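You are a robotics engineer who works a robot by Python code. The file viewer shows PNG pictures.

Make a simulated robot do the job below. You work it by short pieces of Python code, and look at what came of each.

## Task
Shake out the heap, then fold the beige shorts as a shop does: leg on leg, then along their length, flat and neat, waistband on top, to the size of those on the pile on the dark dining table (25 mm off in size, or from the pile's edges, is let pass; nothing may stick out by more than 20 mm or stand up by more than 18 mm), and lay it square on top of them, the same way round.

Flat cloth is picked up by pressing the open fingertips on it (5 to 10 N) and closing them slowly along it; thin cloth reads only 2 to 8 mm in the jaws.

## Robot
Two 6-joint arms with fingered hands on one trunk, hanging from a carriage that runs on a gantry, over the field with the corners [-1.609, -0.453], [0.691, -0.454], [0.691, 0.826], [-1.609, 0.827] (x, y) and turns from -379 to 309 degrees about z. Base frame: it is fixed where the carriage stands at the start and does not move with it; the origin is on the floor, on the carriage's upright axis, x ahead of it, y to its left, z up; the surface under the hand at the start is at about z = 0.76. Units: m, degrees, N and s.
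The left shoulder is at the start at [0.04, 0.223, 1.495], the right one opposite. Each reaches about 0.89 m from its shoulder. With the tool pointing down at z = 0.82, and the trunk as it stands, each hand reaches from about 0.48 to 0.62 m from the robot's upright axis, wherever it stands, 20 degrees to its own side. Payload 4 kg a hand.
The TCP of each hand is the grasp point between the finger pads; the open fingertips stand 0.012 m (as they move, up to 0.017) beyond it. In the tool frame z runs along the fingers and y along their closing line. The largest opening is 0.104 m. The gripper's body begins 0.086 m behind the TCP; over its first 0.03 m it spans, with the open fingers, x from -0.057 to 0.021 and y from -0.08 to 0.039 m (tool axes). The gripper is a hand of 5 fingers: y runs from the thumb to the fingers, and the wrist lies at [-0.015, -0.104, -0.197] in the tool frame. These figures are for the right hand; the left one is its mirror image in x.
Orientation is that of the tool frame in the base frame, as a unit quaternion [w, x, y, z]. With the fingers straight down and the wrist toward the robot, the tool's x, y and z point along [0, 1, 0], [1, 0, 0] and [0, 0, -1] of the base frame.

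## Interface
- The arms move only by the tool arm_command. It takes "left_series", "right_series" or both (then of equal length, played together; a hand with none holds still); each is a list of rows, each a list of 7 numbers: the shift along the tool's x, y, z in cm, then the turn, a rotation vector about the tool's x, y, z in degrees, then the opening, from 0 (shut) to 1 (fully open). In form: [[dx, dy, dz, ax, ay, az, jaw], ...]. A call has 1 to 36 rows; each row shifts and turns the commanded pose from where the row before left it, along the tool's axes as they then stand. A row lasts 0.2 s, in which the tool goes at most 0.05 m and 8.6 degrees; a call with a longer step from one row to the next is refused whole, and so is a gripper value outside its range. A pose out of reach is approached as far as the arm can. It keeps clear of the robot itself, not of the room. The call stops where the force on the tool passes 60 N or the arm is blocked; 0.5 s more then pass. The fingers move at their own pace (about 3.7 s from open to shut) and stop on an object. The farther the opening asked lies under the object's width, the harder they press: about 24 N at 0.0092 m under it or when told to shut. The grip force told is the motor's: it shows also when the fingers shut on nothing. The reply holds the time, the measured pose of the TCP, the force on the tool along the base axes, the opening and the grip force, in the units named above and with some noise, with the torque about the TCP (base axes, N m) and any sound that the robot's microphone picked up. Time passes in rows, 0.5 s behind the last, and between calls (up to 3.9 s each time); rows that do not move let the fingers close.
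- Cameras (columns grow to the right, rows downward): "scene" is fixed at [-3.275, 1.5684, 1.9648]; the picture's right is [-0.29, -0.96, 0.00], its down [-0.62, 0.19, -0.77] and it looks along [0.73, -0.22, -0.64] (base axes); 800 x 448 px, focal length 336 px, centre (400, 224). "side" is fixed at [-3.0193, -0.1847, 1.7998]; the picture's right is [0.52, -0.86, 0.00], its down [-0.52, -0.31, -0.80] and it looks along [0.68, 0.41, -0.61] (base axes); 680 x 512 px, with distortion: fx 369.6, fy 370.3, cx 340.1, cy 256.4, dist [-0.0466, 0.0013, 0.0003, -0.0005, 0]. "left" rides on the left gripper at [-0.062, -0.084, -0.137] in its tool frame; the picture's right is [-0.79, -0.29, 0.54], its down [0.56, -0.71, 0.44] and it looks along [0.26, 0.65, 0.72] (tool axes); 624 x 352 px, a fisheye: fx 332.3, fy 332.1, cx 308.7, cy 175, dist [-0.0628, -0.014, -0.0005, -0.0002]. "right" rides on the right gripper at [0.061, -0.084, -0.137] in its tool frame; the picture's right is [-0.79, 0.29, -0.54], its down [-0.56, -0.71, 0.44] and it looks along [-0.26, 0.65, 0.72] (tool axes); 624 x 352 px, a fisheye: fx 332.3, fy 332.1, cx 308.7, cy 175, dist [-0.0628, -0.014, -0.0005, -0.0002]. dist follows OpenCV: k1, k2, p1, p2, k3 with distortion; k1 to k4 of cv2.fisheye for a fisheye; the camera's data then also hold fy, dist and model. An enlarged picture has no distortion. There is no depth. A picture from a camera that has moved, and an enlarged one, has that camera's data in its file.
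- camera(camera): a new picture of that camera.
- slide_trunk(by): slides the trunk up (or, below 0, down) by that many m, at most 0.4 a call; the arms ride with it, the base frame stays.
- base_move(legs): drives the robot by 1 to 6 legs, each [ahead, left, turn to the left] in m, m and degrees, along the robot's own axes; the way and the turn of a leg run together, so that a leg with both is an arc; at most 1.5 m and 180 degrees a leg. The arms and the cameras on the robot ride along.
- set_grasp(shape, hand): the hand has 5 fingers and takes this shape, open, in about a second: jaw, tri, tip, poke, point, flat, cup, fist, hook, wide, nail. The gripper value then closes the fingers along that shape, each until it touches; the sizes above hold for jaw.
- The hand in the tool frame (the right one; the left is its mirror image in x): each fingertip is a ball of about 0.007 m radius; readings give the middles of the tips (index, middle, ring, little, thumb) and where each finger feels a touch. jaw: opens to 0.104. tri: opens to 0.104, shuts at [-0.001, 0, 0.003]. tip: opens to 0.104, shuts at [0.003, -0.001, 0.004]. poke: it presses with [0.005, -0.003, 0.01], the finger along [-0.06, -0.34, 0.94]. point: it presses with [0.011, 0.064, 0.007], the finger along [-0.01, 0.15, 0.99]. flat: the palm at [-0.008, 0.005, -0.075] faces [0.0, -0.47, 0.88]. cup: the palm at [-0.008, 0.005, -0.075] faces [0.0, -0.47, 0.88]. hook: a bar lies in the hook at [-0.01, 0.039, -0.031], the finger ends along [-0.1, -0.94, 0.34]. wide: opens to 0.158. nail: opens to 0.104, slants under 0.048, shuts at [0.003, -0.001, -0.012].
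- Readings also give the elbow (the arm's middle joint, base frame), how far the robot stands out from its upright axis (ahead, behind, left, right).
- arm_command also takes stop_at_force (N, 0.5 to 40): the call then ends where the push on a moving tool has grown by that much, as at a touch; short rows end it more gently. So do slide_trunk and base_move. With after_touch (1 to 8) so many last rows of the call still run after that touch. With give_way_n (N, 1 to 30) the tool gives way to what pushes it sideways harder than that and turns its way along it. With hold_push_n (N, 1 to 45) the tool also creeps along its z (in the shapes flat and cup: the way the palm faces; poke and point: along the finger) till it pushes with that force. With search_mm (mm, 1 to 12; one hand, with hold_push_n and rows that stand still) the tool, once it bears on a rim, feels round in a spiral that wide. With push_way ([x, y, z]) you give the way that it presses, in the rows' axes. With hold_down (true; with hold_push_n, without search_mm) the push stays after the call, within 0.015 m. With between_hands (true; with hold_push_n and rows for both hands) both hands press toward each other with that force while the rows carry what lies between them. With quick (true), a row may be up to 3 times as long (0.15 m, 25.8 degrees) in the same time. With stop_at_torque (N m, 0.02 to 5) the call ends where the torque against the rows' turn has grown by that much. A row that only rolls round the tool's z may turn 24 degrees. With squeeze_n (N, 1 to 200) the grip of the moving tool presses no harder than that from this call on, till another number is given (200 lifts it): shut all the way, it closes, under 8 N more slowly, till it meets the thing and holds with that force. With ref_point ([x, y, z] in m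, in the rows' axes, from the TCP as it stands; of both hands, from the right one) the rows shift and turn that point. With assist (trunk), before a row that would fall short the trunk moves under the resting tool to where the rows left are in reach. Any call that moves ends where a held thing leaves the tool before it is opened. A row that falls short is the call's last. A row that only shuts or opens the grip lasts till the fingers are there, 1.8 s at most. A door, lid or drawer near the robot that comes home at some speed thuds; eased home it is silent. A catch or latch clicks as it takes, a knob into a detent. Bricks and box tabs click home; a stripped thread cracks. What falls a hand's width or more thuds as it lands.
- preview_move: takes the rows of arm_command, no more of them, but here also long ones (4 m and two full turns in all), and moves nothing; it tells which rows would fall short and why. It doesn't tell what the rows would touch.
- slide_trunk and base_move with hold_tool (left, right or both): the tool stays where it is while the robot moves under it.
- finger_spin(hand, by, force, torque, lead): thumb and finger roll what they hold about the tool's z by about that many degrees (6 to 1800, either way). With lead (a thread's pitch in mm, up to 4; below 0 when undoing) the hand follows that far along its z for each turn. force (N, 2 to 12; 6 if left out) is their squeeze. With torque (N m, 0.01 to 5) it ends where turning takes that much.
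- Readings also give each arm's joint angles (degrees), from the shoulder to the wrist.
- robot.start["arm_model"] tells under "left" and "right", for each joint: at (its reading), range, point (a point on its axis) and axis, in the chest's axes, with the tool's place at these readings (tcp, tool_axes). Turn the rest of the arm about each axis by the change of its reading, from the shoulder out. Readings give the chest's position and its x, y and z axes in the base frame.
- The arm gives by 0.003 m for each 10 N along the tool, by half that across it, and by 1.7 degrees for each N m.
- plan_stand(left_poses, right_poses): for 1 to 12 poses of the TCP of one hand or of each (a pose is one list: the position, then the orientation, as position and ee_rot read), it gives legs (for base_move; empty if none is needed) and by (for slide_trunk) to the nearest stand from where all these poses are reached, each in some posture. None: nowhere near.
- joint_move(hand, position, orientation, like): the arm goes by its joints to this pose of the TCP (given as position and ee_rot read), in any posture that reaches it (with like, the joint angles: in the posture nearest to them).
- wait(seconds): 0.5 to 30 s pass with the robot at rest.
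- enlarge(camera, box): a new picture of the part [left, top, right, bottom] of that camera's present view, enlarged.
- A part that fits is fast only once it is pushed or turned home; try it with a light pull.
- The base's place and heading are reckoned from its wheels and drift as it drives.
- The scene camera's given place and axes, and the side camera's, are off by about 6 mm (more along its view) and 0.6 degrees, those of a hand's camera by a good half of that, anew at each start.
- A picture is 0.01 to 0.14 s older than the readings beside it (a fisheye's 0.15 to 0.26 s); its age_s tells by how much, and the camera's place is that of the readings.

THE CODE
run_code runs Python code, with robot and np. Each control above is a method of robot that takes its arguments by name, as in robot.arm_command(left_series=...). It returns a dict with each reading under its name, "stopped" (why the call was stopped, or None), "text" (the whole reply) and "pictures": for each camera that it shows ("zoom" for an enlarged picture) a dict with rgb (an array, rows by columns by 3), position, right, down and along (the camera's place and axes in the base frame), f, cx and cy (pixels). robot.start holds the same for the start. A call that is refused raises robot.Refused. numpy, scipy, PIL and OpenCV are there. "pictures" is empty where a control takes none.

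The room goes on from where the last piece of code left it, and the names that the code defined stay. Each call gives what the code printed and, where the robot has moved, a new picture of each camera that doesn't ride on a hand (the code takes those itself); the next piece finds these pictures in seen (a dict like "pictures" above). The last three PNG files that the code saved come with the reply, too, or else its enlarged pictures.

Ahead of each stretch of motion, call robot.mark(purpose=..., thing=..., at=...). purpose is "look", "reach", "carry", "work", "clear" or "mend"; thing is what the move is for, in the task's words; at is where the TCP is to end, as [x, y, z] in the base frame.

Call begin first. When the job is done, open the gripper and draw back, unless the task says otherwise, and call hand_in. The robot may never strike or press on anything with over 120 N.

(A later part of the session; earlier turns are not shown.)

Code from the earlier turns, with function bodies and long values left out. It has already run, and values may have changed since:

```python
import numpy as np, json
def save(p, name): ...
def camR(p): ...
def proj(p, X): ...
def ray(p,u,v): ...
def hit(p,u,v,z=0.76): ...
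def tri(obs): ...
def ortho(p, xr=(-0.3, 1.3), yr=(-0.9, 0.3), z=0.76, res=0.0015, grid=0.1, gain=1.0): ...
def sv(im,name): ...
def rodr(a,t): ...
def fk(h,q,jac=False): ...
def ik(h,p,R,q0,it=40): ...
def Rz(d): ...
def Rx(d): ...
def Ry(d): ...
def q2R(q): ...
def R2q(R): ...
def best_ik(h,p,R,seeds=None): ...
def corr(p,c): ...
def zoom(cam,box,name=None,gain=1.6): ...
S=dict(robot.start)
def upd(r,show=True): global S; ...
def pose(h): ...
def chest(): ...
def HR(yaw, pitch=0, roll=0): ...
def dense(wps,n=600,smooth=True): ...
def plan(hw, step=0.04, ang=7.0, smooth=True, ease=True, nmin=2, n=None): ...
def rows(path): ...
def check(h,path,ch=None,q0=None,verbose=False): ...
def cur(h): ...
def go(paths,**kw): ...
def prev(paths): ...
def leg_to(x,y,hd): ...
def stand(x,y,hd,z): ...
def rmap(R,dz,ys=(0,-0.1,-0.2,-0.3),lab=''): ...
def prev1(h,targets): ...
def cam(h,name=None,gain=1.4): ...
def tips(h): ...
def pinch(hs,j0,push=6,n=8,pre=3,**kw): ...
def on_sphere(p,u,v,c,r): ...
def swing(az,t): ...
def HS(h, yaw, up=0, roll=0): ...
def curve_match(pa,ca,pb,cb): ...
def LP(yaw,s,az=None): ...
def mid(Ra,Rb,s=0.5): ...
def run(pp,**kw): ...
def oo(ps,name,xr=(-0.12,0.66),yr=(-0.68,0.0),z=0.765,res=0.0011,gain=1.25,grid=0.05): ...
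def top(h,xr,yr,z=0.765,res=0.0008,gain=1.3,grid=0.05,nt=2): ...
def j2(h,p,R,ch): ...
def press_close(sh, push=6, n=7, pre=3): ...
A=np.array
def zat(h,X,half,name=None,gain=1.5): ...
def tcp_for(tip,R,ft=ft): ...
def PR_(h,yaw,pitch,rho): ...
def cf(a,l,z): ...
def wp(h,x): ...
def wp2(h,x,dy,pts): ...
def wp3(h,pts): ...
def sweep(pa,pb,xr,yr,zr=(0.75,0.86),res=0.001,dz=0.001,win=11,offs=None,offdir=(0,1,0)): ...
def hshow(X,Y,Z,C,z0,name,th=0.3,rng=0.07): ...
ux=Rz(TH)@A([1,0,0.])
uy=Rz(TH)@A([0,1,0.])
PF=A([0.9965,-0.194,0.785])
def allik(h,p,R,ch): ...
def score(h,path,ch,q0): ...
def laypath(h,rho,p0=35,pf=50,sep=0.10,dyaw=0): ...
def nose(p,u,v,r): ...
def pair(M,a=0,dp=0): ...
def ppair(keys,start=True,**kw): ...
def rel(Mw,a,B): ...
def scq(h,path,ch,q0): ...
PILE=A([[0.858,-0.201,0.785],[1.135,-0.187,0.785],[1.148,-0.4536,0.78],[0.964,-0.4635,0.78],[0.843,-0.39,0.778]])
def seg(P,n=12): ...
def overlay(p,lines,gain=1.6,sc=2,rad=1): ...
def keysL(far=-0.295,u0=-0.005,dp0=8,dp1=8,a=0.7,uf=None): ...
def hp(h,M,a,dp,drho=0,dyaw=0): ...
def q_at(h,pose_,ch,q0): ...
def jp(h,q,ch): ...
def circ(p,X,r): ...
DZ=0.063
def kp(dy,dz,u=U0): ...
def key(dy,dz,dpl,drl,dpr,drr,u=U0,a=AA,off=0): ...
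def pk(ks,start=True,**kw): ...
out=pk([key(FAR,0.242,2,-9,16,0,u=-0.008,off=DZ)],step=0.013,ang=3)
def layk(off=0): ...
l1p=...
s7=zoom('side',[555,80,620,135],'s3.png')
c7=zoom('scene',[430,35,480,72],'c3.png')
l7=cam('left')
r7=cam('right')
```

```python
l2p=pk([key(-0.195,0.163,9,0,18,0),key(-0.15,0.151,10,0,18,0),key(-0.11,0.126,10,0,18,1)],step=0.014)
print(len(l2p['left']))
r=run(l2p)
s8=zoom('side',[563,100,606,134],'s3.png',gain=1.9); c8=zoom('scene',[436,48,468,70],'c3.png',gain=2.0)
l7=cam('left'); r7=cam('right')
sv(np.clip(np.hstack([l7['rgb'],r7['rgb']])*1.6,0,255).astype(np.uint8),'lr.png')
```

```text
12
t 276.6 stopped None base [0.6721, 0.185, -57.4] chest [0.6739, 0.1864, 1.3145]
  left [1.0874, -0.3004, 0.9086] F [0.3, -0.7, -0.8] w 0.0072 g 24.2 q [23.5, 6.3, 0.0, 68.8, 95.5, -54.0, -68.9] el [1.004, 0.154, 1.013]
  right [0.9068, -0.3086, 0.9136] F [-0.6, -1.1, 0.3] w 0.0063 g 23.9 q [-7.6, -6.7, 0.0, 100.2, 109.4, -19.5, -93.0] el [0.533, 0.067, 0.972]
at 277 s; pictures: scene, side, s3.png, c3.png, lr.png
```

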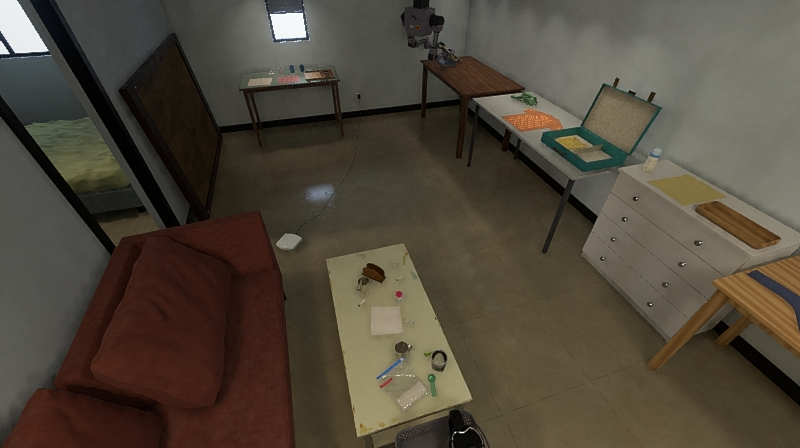

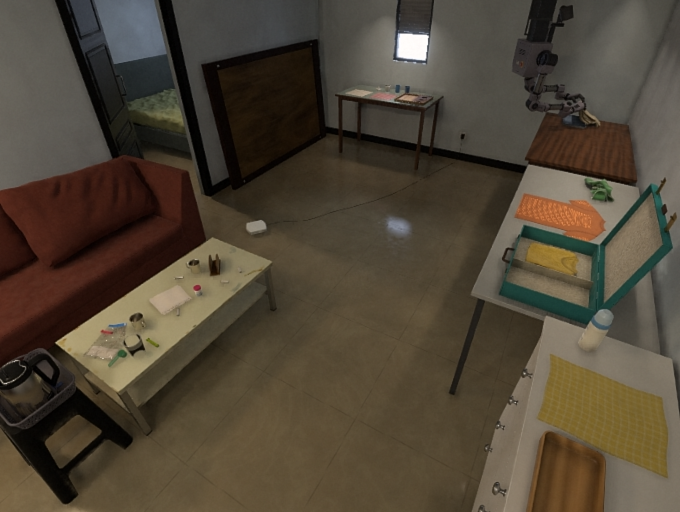

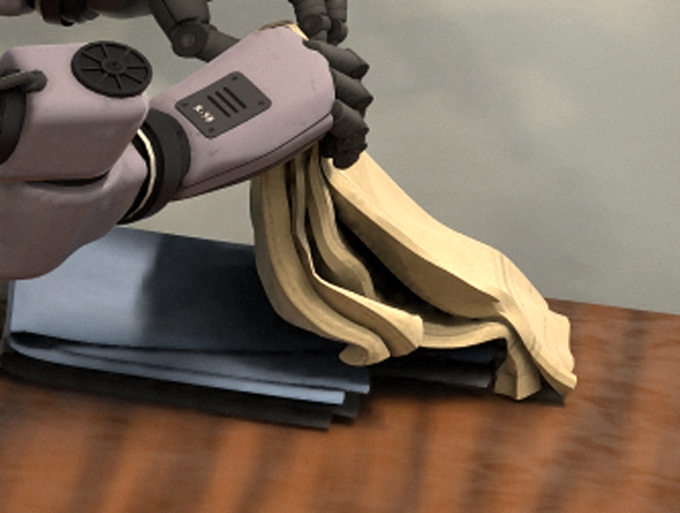

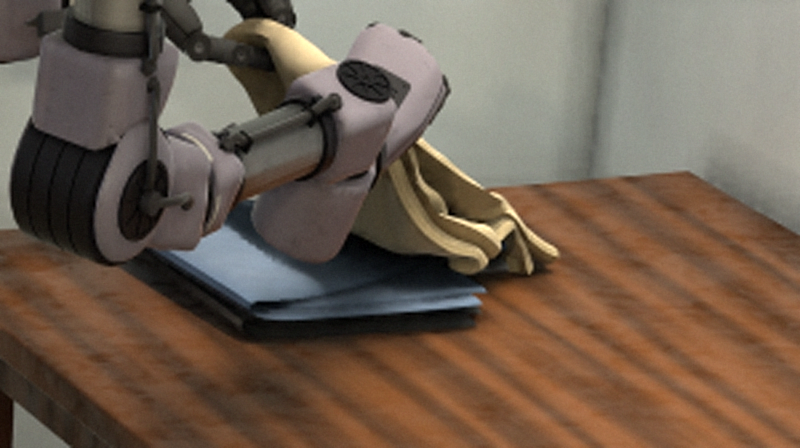

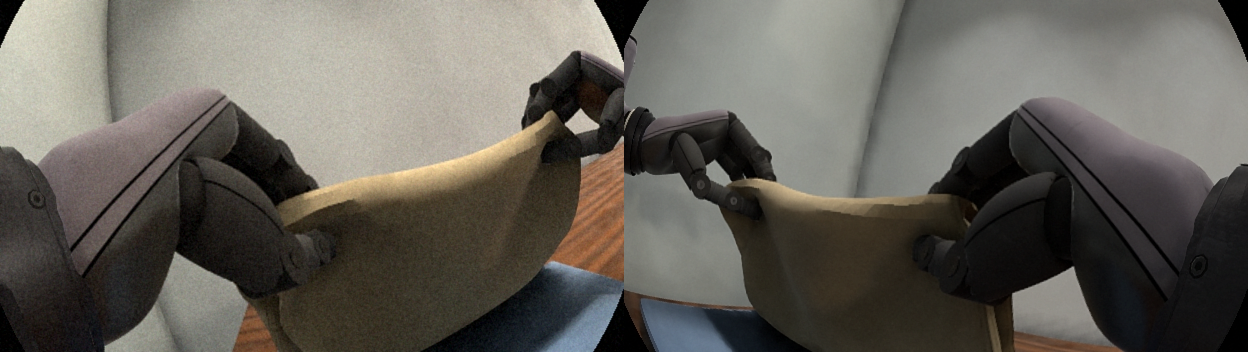

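```python
l3p=pk([key(-0.062,0.106,8,0,15,2),key(-0.026,0.068,6,0,11,3)],step=0.014)
print(len(l3p['left']))
r=run(l3p)
s8=zoom('side',[556,100,602,134],'s3.png',gain=1.9); c8=zoom('scene',[432,48,466,70],'c3.png',gain=2.0)
l7=cam('left'); r7=cam('right')
sv(np.clip(np.hstack([l7['rgb'],r7['rgb']])*1.6,0,255).astype(np.uint8),'lr.png')
```

```text
11
t 279.1 stopped None base [0.6721, 0.185, -57.4] chest [0.6739, 0.1861, 1.3145]
  left [1.0831, -0.2161, 0.8515] F [0.5, -1.3, -0.6] w 0.0071 g 24.1 q [12.0, 12.0, 0.0, 75.8, 100.0, -54.6, -70.1] el [0.997, 0.227, 0.991]
  right [0.9026, -0.2257, 0.8546] F [-0.7, -1.4, 0.5] w 0.0063 g 24.0 q [-16.4, -10.5, 0.0, 96.9, 120.7, -24.3, -104.8] el [0.525, 0.123, 0.981]
at 279 s; pictures: scene, side, s3.png, c3.png, lr.png
```

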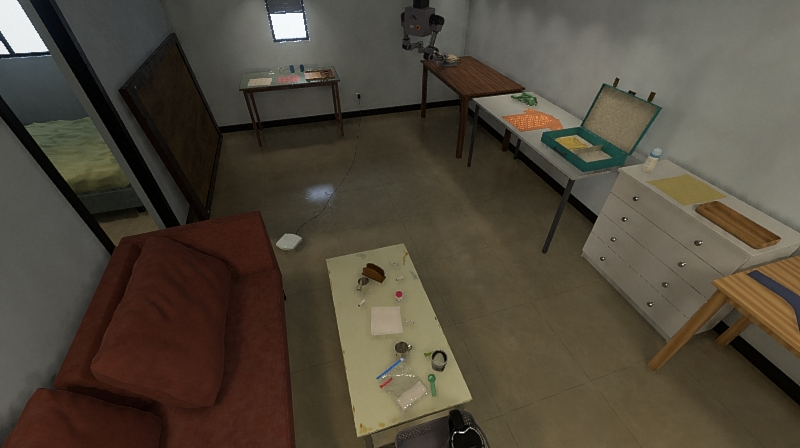

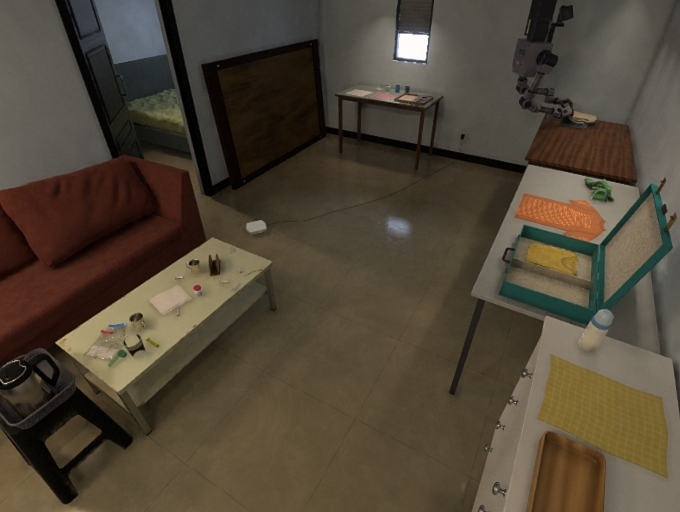

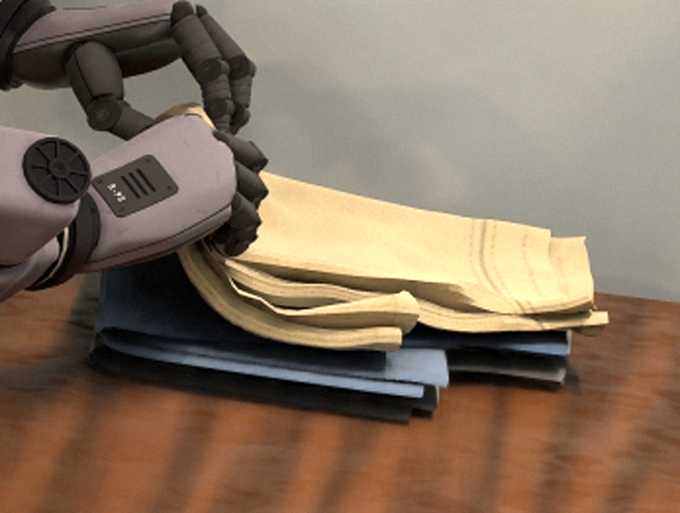

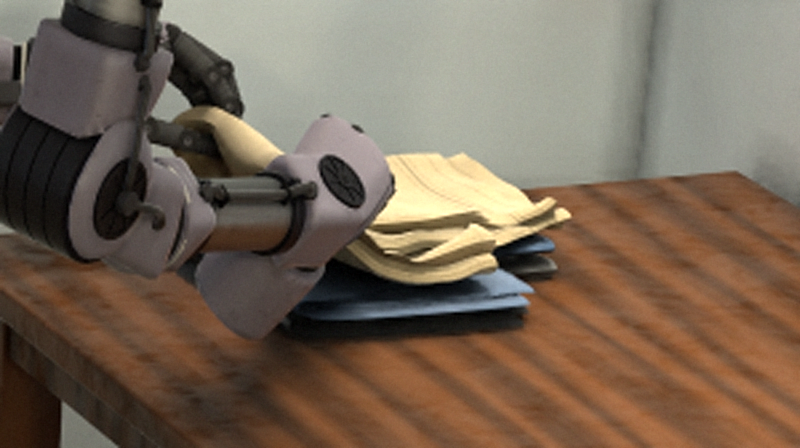

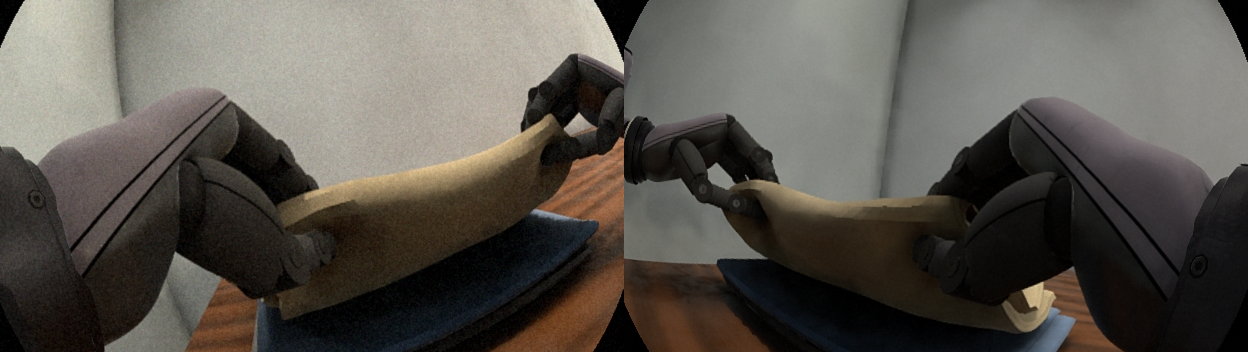

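```python
def uv_(X):
    X=A(X[0]) if isinstance(X,tuple) else A(X); d=X-PF; return np.round([d@ux,d@uy,d[2]],3)
print('W- inner',uv_(tri([(s8,607,318),(c8,570,213)])),'W- outer',uv_(tri([(s8,594,303),(c8,555,203)])))
print('W+ inner',uv_(tri([(s8,584,237),(c8,463,154)])),'W+ outer',uv_(tri([(s8,549,230),(c8,440,154)])))
print('H lower',uv_(tri([(s8,401,341),(c8,496,262)])),'H upper',uv_(tri([(s8,415,315),(c8,494,240)])))
print('pile W-',uv_(tri([(s8,570,345),(c8,555,243)])),'pile H up',uv_(tri([(s8,448,385),(c8,533,291)])),'pile H low',uv_(tri([(s8,423,397),(c8,529,305)])))
Lp=[(seg(PILE,30),(255,0,0))]
sv(overlay(l7,Lp,gain=2.2),'a.png'); sv(overlay(r7,Lp,gain=2.2),'b.png')
```

```text
W- inner [-0.039 -0.282  0.019] W- outer [-0.029 -0.273  0.025]
W+ inner [ 0.135 -0.272  0.023] W+ outer [ 0.135 -0.251  0.025]
H lower [-0.141 -0.166  0.017] H upper [-0.128 -0.169  0.03 ]
pile W- [-0.046 -0.268  0.001] pile H up [-0.142 -0.201 -0.006] pile H low [-0.162 -0.188 -0.01 ]
at 279 s; pictures: a.png, b.png
```

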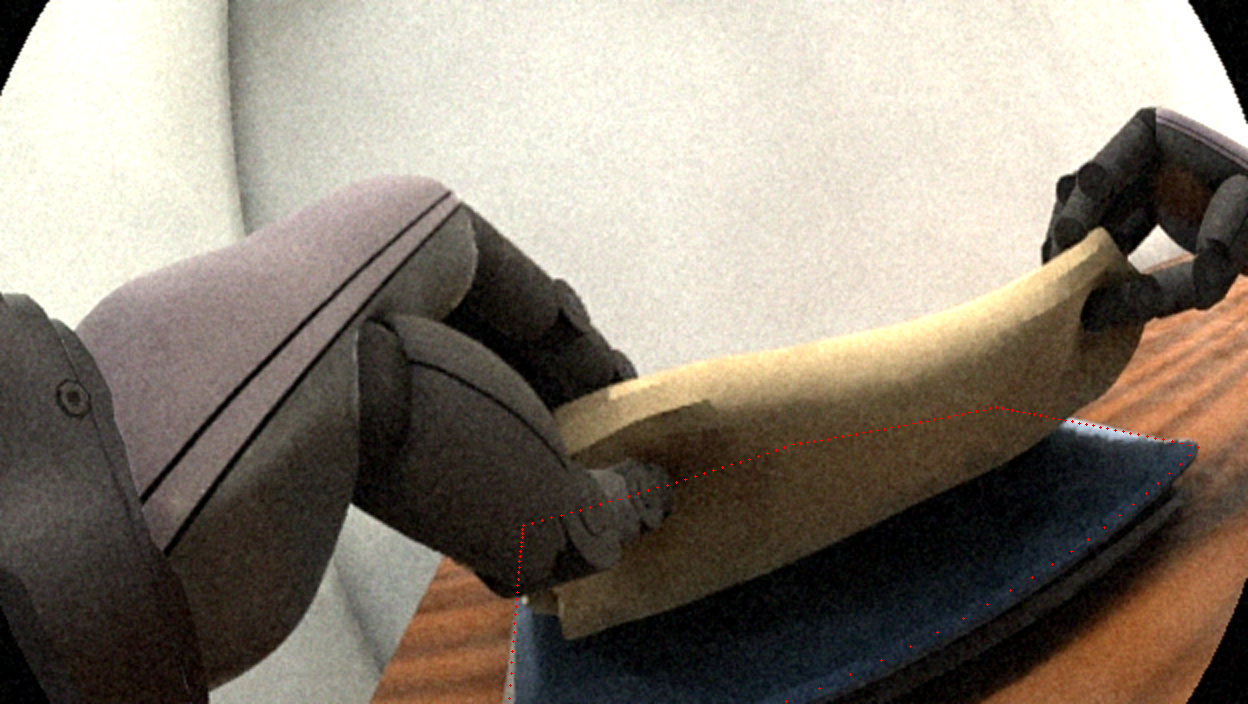

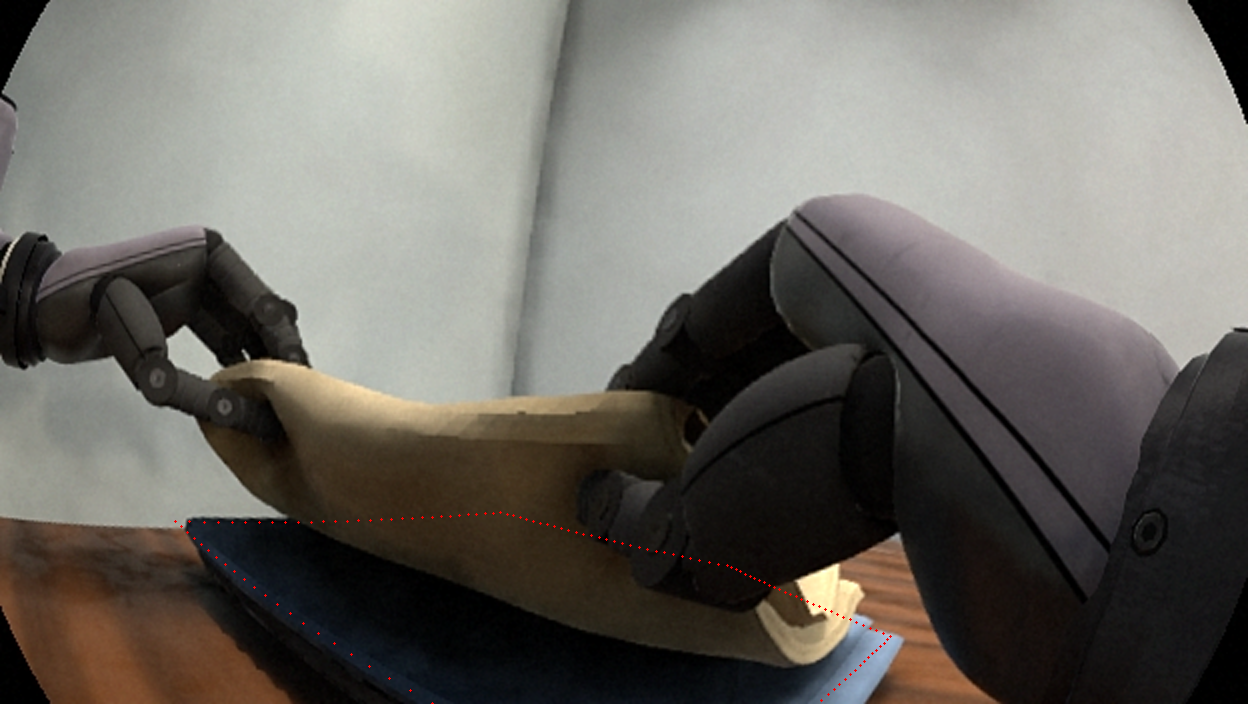

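```python
l4p=pk([key(-0.018,0.052,5,0,10,3,u=-0.007,a=0.3),key(-0.014,0.035,4,0,8,3,u=-0.008,a=0.0)],step=0.008)
print(len(l4p['left']))
r=run(l4p)
print(jp('right',S['right_joint angles'],chest())[-2:].round(3))
for h in ('left','right'): print(tips(h).round(3))
s8=zoom('side',[556,100,602,134],'s3.png',gain=1.9); c8=zoom('scene',[432,48,466,70],'c3.png',gain=2.0)
l7=cam('left'); r7=cam('right')
sv(np.clip(np.hstack([l7['rgb'],r7['rgb']])*1.6,0,255).astype(np.uint8),'lr.png')
```

```text
8
t 281.4 stopped None base [0.6721, 0.185, -57.4] chest [0.6741, 0.1862, 1.3145]
  left [1.08, -0.2053, 0.8189] F [0.5, -0.5, 1.4] w 0.0071 g 23.7 q [12.3, 11.8, 0.0, 70.4, 101.0, -55.8, -73.9] el [0.997, 0.225, 0.992]
  right [0.8988, -0.2102, 0.8219] F [0.1, -1.9, 1.1] w 0.0062 g 24.0 q [-16.3, -9.2, 0.0, 90.1, 131.9, -26.5, -113.9] el [0.518, 0.119, 0.98]
[[ 0.712 -0.087  0.827]
 [ 0.753 -0.123  0.832]]
[[ 1.072 -0.217  0.827]
 [ 1.088 -0.219  0.821]
 [ 1.103 -0.216  0.813]
 [ 1.126 -0.215  0.815]
 [ 1.076 -0.201  0.815]]
[[ 0.909 -0.217  0.834]
 [ 0.9   -0.227  0.825]
 [ 0.887 -0.234  0.815]
 [ 0.865 -0.24   0.811]
 [ 0.9   -0.207  0.821]]
at 281 s; pictures: scene, side, s3.png, c3.png, lr.png
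```

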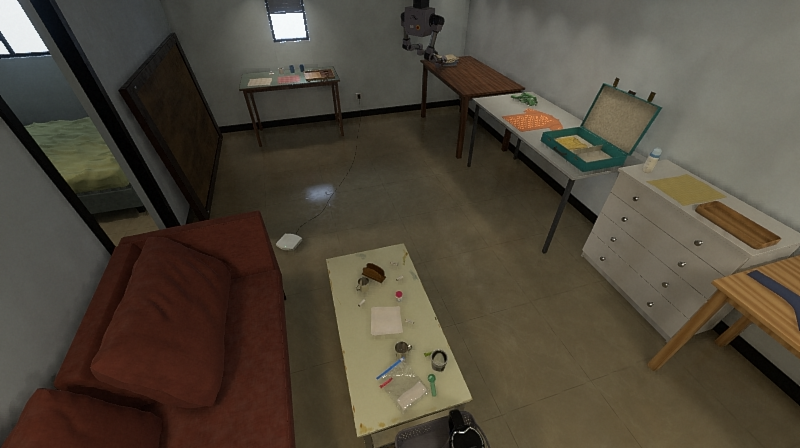

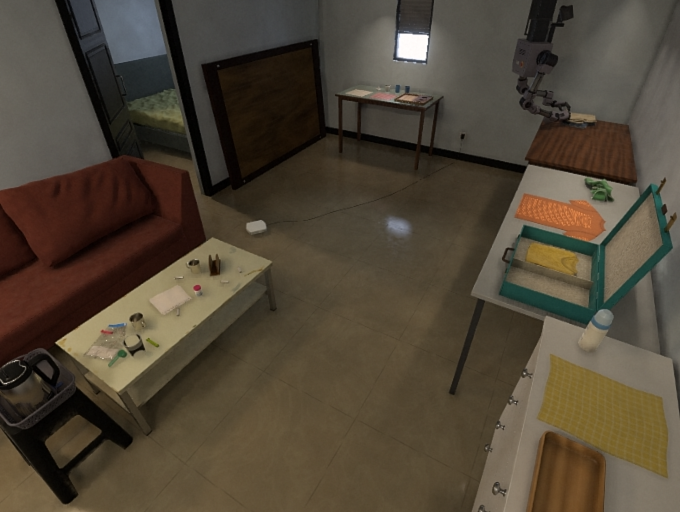

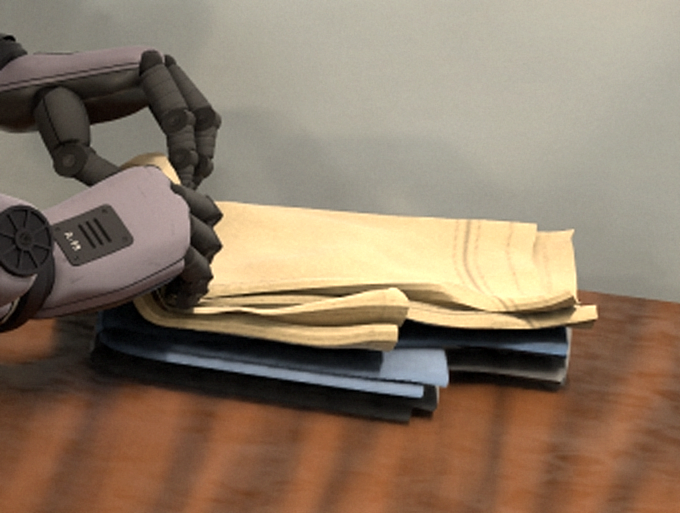

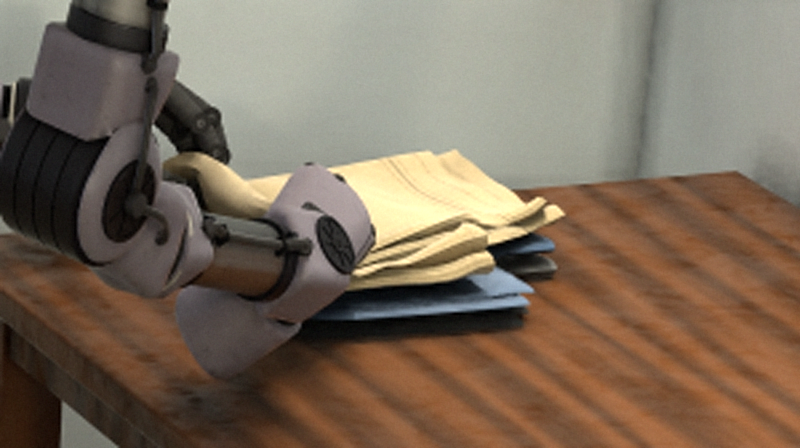

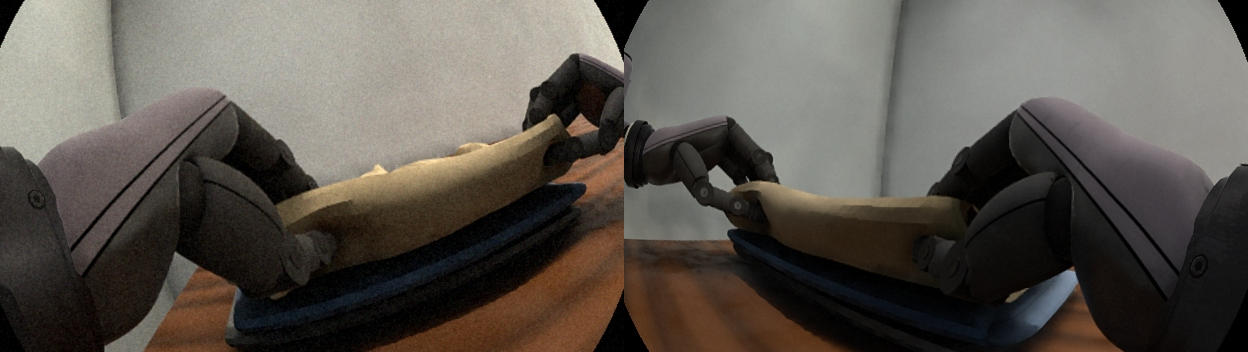

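```python
pL,RL,_=cur('left'); pR,RR,_=cur('right')
def seq(p,R,d): 
    return [(p,R,0),(p+A([0,0.002,0.002]),R,0.15),(p+A([0,0.002,0.002]),R,0.3),(p+A([0,0.002,0.002]),R,0.5)]+[(p+A([0,0.002,0.002])+A(d)*f,R,j) for f,j in ((0.07,0.55),(0.2,0.6),(0.35,0.65),(0.5,0.7),(0.65,0.7),(0.8,0.7),(0.93,0.7),(1,0.7))]
rel_={'left':seq(pL,RL,(0.008,0.058,0.022)),'right':seq(pR,RR,(-0.035,0.055,0.022))}
print(robot.preview_move(**{h+'_series':rows(p) for h,p in rel_.items()})['text'][:400])
for h in rel_: print(check(h,rel_[h]))
```

```text
right hand would fall short: row 8, 9, 10, 11 (row 8: the arm would meet the robot's body; short by 0.01 m and 0.0 degrees; the last pose is in reach with the trunk moved by 0.05 m; with assist the robot looks for a place from which the rows are in reach)
left fingertips at the last pose, as now bent (base frame): [[1.08, -0.156, 0.851], [1.095, -0.158, 0.844], [1.111, -0.156, 0.836], [1.133, -0.1
{'margin': np.float64(34.8), 'err': np.float64(0.0001), 'dq': np.float64(2.1), 'q': array([  2.6,  19.2,   0. ,  84.6, 105.6, -53.7, -68.4]), 'elmin': array([0.997, 0.225, 0.989]), 'elmax': array([1.003, 0.295, 0.992])}
{'margin': np.float64(10.5), 'err': np.float64(0.0002), 'dq': np.float64(2.0), 'q': array([ -28.9,  -12.5,    0. ,  103.5,  124. ,  -27.9, -108.4]), 'elmin': array([0.497, 0.119, 0.98 ]), 'elmax': array([0.519, 0.187, 1.006])}
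at 281 s; pictures: scene, side
```

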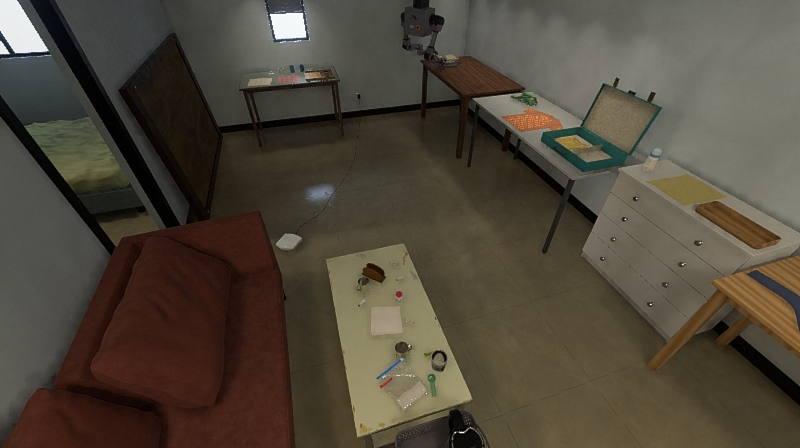

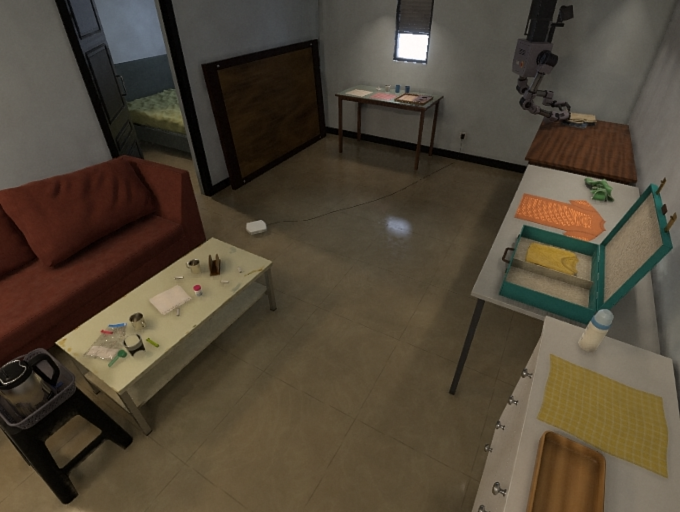

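```python
robot.mark(purpose='clear',thing='let go of the beige shorts on the pile',at=[1.082,-0.183,0.89])
def seq(p,R,d): 
    o=A([0,0.002,0.002])
    return [(p,R,0),(p+o,R,0.15),(p+o,R,0.3),(p+o,R,0.5),(p+o,R,0.65)]+[(p+o+A(d)*f,R,j) for f,j in ((0.15,0.7),(0.4,0.75),(0.65,0.8),(0.88,0.8),(1,0.8))]
rel_={'left':seq(pL,RL,(0.003,0.022,0.006)),'right':seq(pR,RR,(-0.012,0.019,0.005))}
r=run(rel_)
for h in ('left','right'): print(tips(h).round(3))
s8=zoom('side',[556,100,602,134],'s3.png',gain=1.9); c8=zoom('scene',[432,48,466,70],'c3.png',gain=2.0)
l8=cam('left'); r8=cam('right')
sv(np.clip(np.hstack([l8['rgb'],r8['rgb']])*1.6,0,255).astype(np.uint8),'lr.png')
```

```text
t 285.3 stopped None base [0.6721, 0.185, -57.4] chest [0.6739, 0.1863, 1.3145]
  left [1.0825, -0.1807, 0.8259] F [0.8, -0.8, -0.2] w 0.0825 g 0.1 q [8.2, 14.4, 0.0, 76.3, 102.4, -55.1, -71.5] el [0.997, 0.253, 0.989]
  right [0.8862, -0.1891, 0.8287] F [-0.8, -1.1, 0.6] w 0.0826 g 0.0 q [-20.8, -10.3, 0.0, 94.8, 129.3, -26.8, -112.1] el [0.51, 0.143, 0.987]
[[ 1.075 -0.216  0.861]
 [ 1.093 -0.221  0.854]
 [ 1.112 -0.224  0.85 ]
 [ 1.138 -0.219  0.847]
 [ 1.079 -0.147  0.788]]
[[ 0.903 -0.215  0.868]
 [ 0.892 -0.229  0.859]
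 [ 0.878 -0.241  0.85 ]
 [ 0.853 -0.25   0.843]
 [ 0.881 -0.157  0.79 ]]
at 285 s; pictures: scene, side, s3.png, c3.png, lr.png
```

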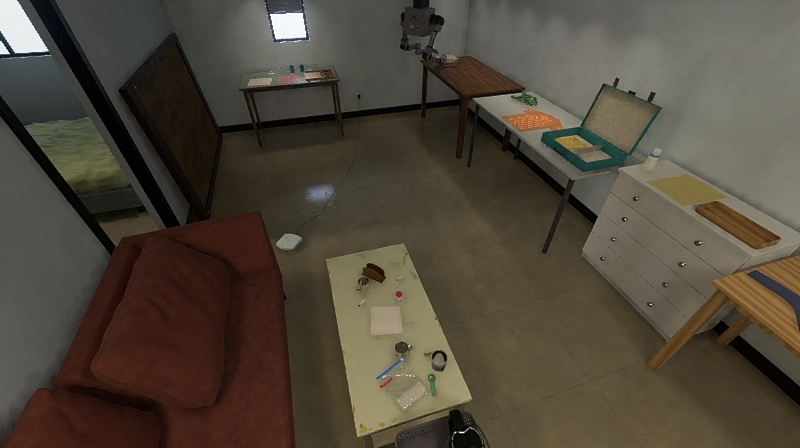

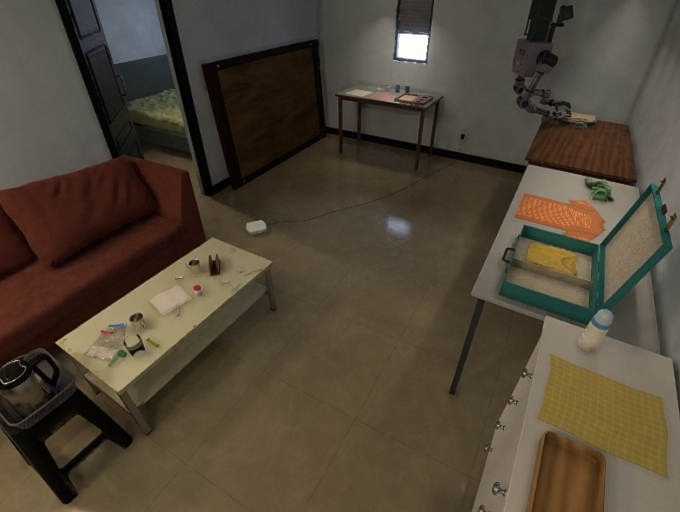

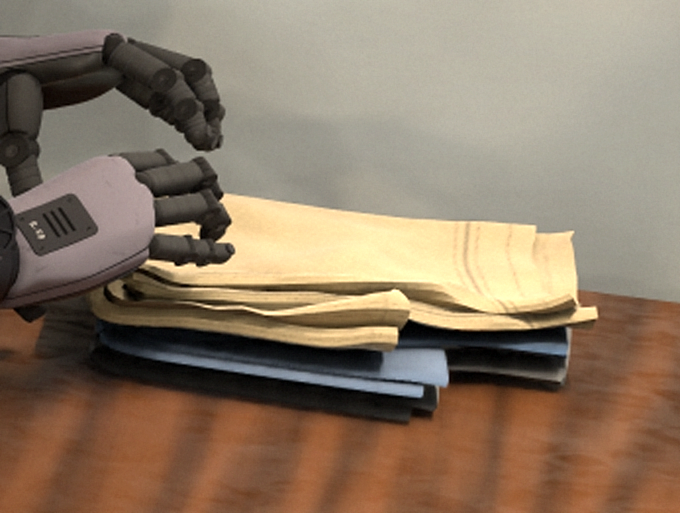

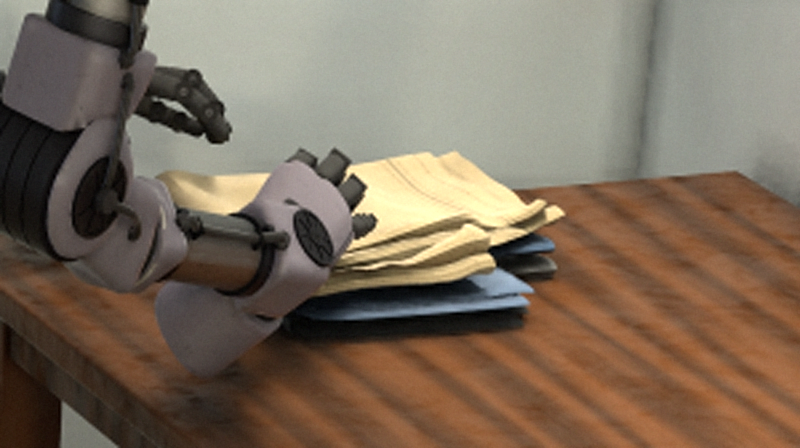

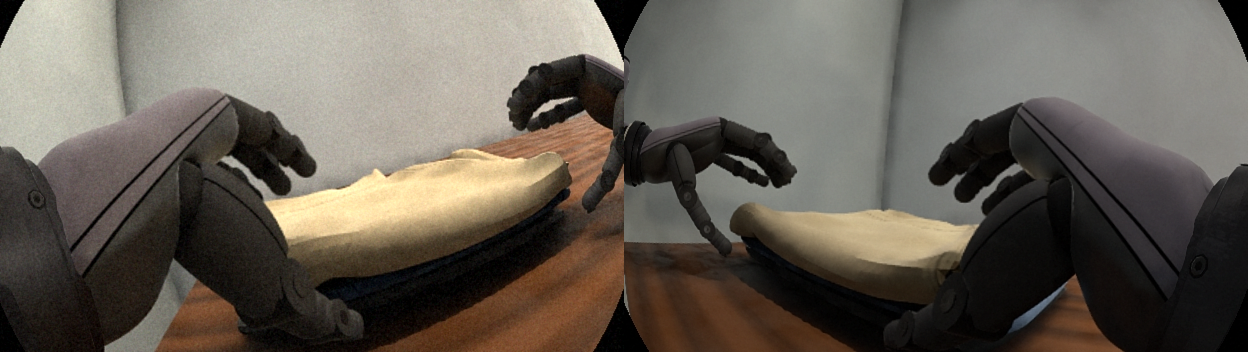

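```python
zl=zoom('left',[270,110,600,330]); zr=zoom('right',[80,170,370,330])
zl1=zoom('left',[430,120,600,230]); zr1=zoom('right',[90,180,230,280])
sv(np.clip(np.vstack([zl['rgb'],zr['rgb']])*1.7,0,255).astype(np.uint8),'z.png')
print(zl['rgb'].shape,zr['rgb'].shape,zl['position'],zr['position'])
r=upd(robot.slide_trunk(by=0.075))
s9=zoom('side',[556,100,602,134],'s3.png',gain=1.7); c9=zoom('scene',[432,48,466,70],'c3.png',gain=1.8)
```

```text
(624, 624, 3) (624, 624, 3) [ 1.0863 -0.0155  0.8731] [ 0.7937 -0.0466  0.8588]
t 286.7 stopped None base [0.6721, 0.185, -57.4] chest [0.6738, 0.1865, 1.3894]
  left [1.0824, -0.1809, 0.9012] F [0.5, -0.6, -0.1] w 0.0825 g 0.0 q [8.3, 14.4, 0.0, 76.3, 102.4, -55.2, -71.5] el [0.998, 0.252, 1.064]
  right [0.8859, -0.1889, 0.9032] F [-0.8, -0.6, 0.8] w 0.0826 g 0.1 q [-20.8, -10.2, 0.0, 94.8, 129.3, -26.8, -112.1] el [0.51, 0.143, 1.062]
at 287 s; pictures: scene, side, z.png, s3.png, c3.png
```

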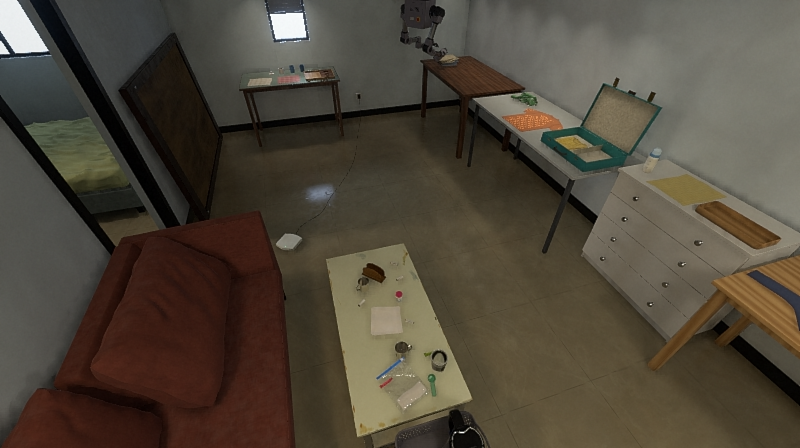

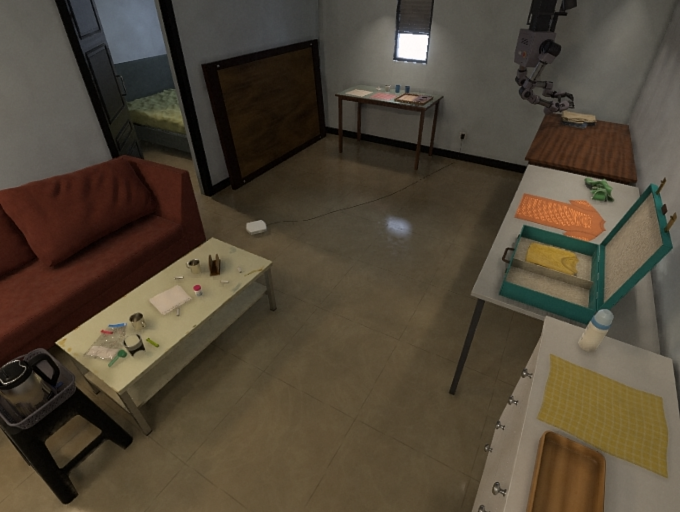

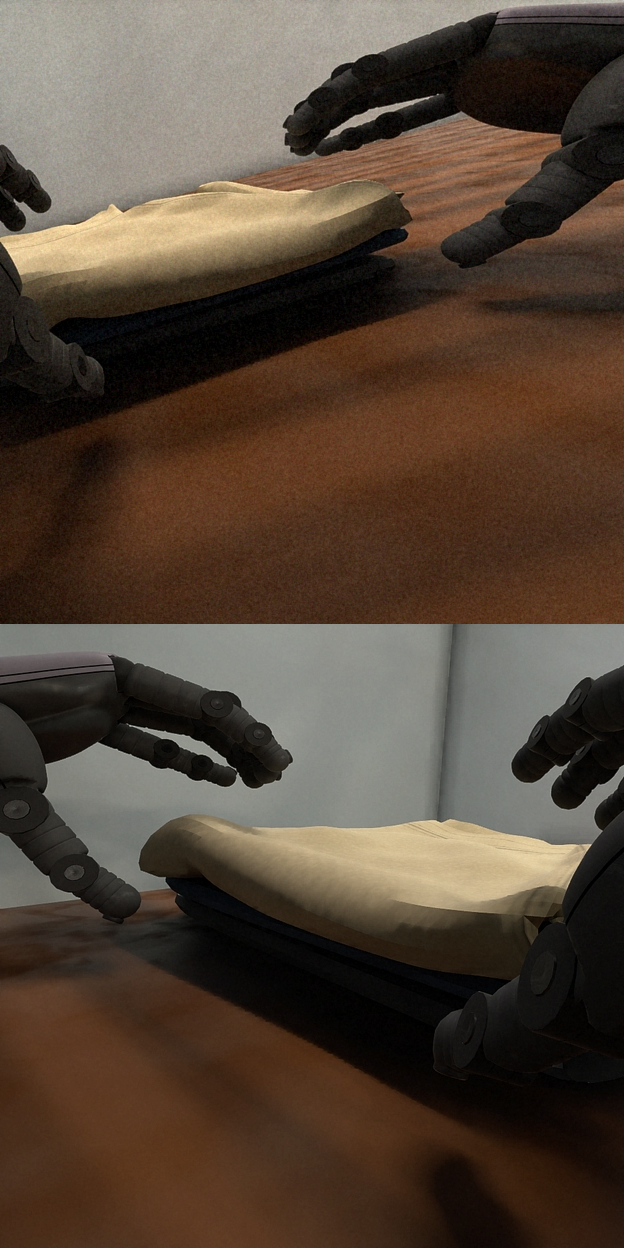

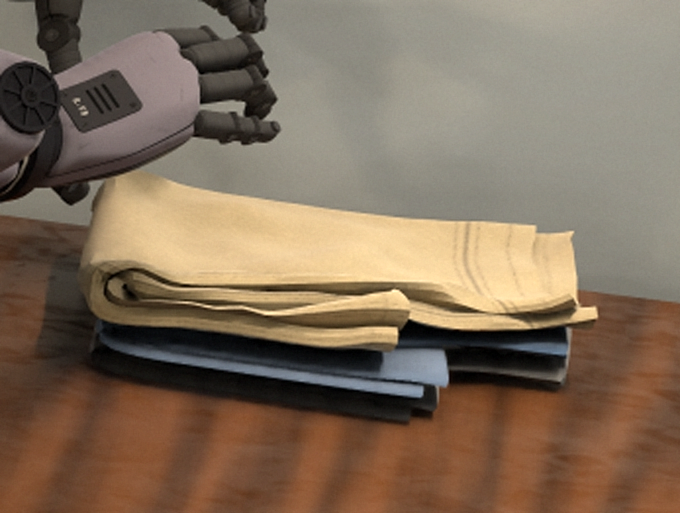

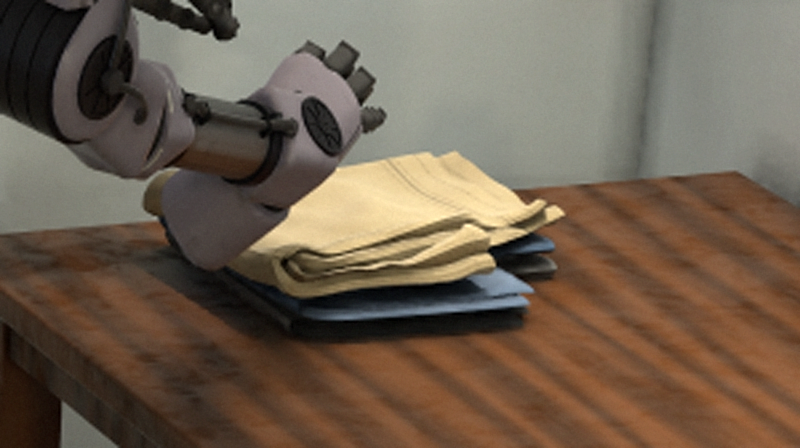

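```python
l9=cam('left'); r9=cam('right')
sv(np.clip(np.hstack([l9['rgb'],r9['rgb']])*1.6,0,255).astype(np.uint8),'lr.png')
zl2=zoom('left',[290,150,620,350]); zr2=zoom('right',[80,200,380,350])
sv(np.clip(np.hstack([zl2['rgb'],zr2['rgb']])*1.7,0,255).astype(np.uint8),'z.png')
```

```text
at 287 s; pictures: lr.png, z.png
```

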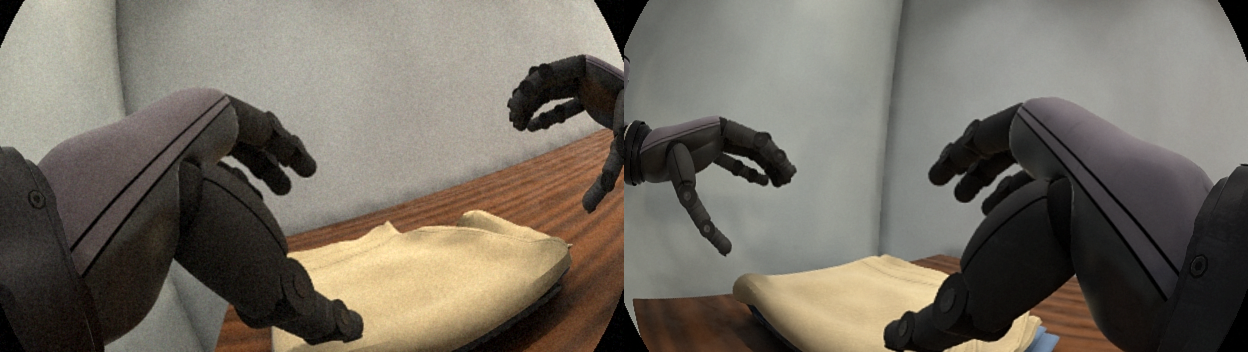

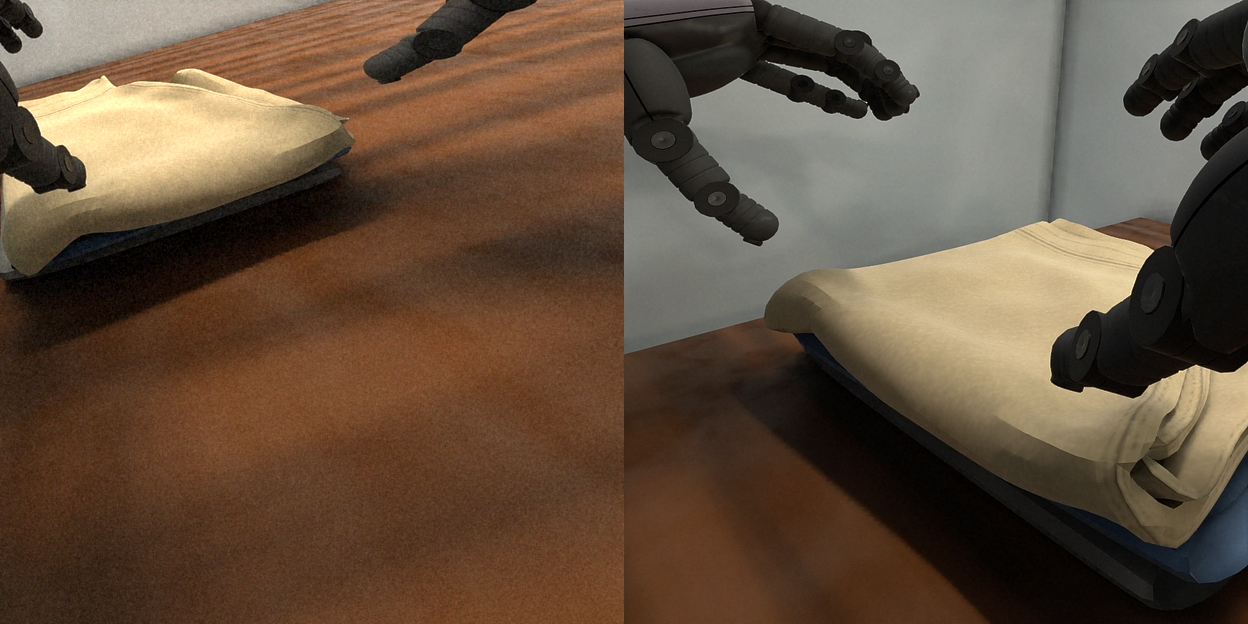

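```python
zl3=zoom('left',[440,190,590,340]); zr3=zoom('right',[95,230,215,350])
def show(ps,name,gain=1.6): sv(np.clip(np.hstack([p['rgb'] for p in ps])*gain,0,255).astype(np.uint8),name)
show([zl1,zl3],'a.png'); show([zr1,zr3],'b.png')
X,Y,Z,C=sweep(zl2,zr2,(0.84,1.16),(-0.48,-0.17),zr=(0.78,0.85),win=8)
hshow(X,Y,Z,C,0.785,'h.png',th=0.2,rng=0.06)
```

```text
score 0.72685003 off 0.001
at 287 s; pictures: a.png, b.png, h.png
```

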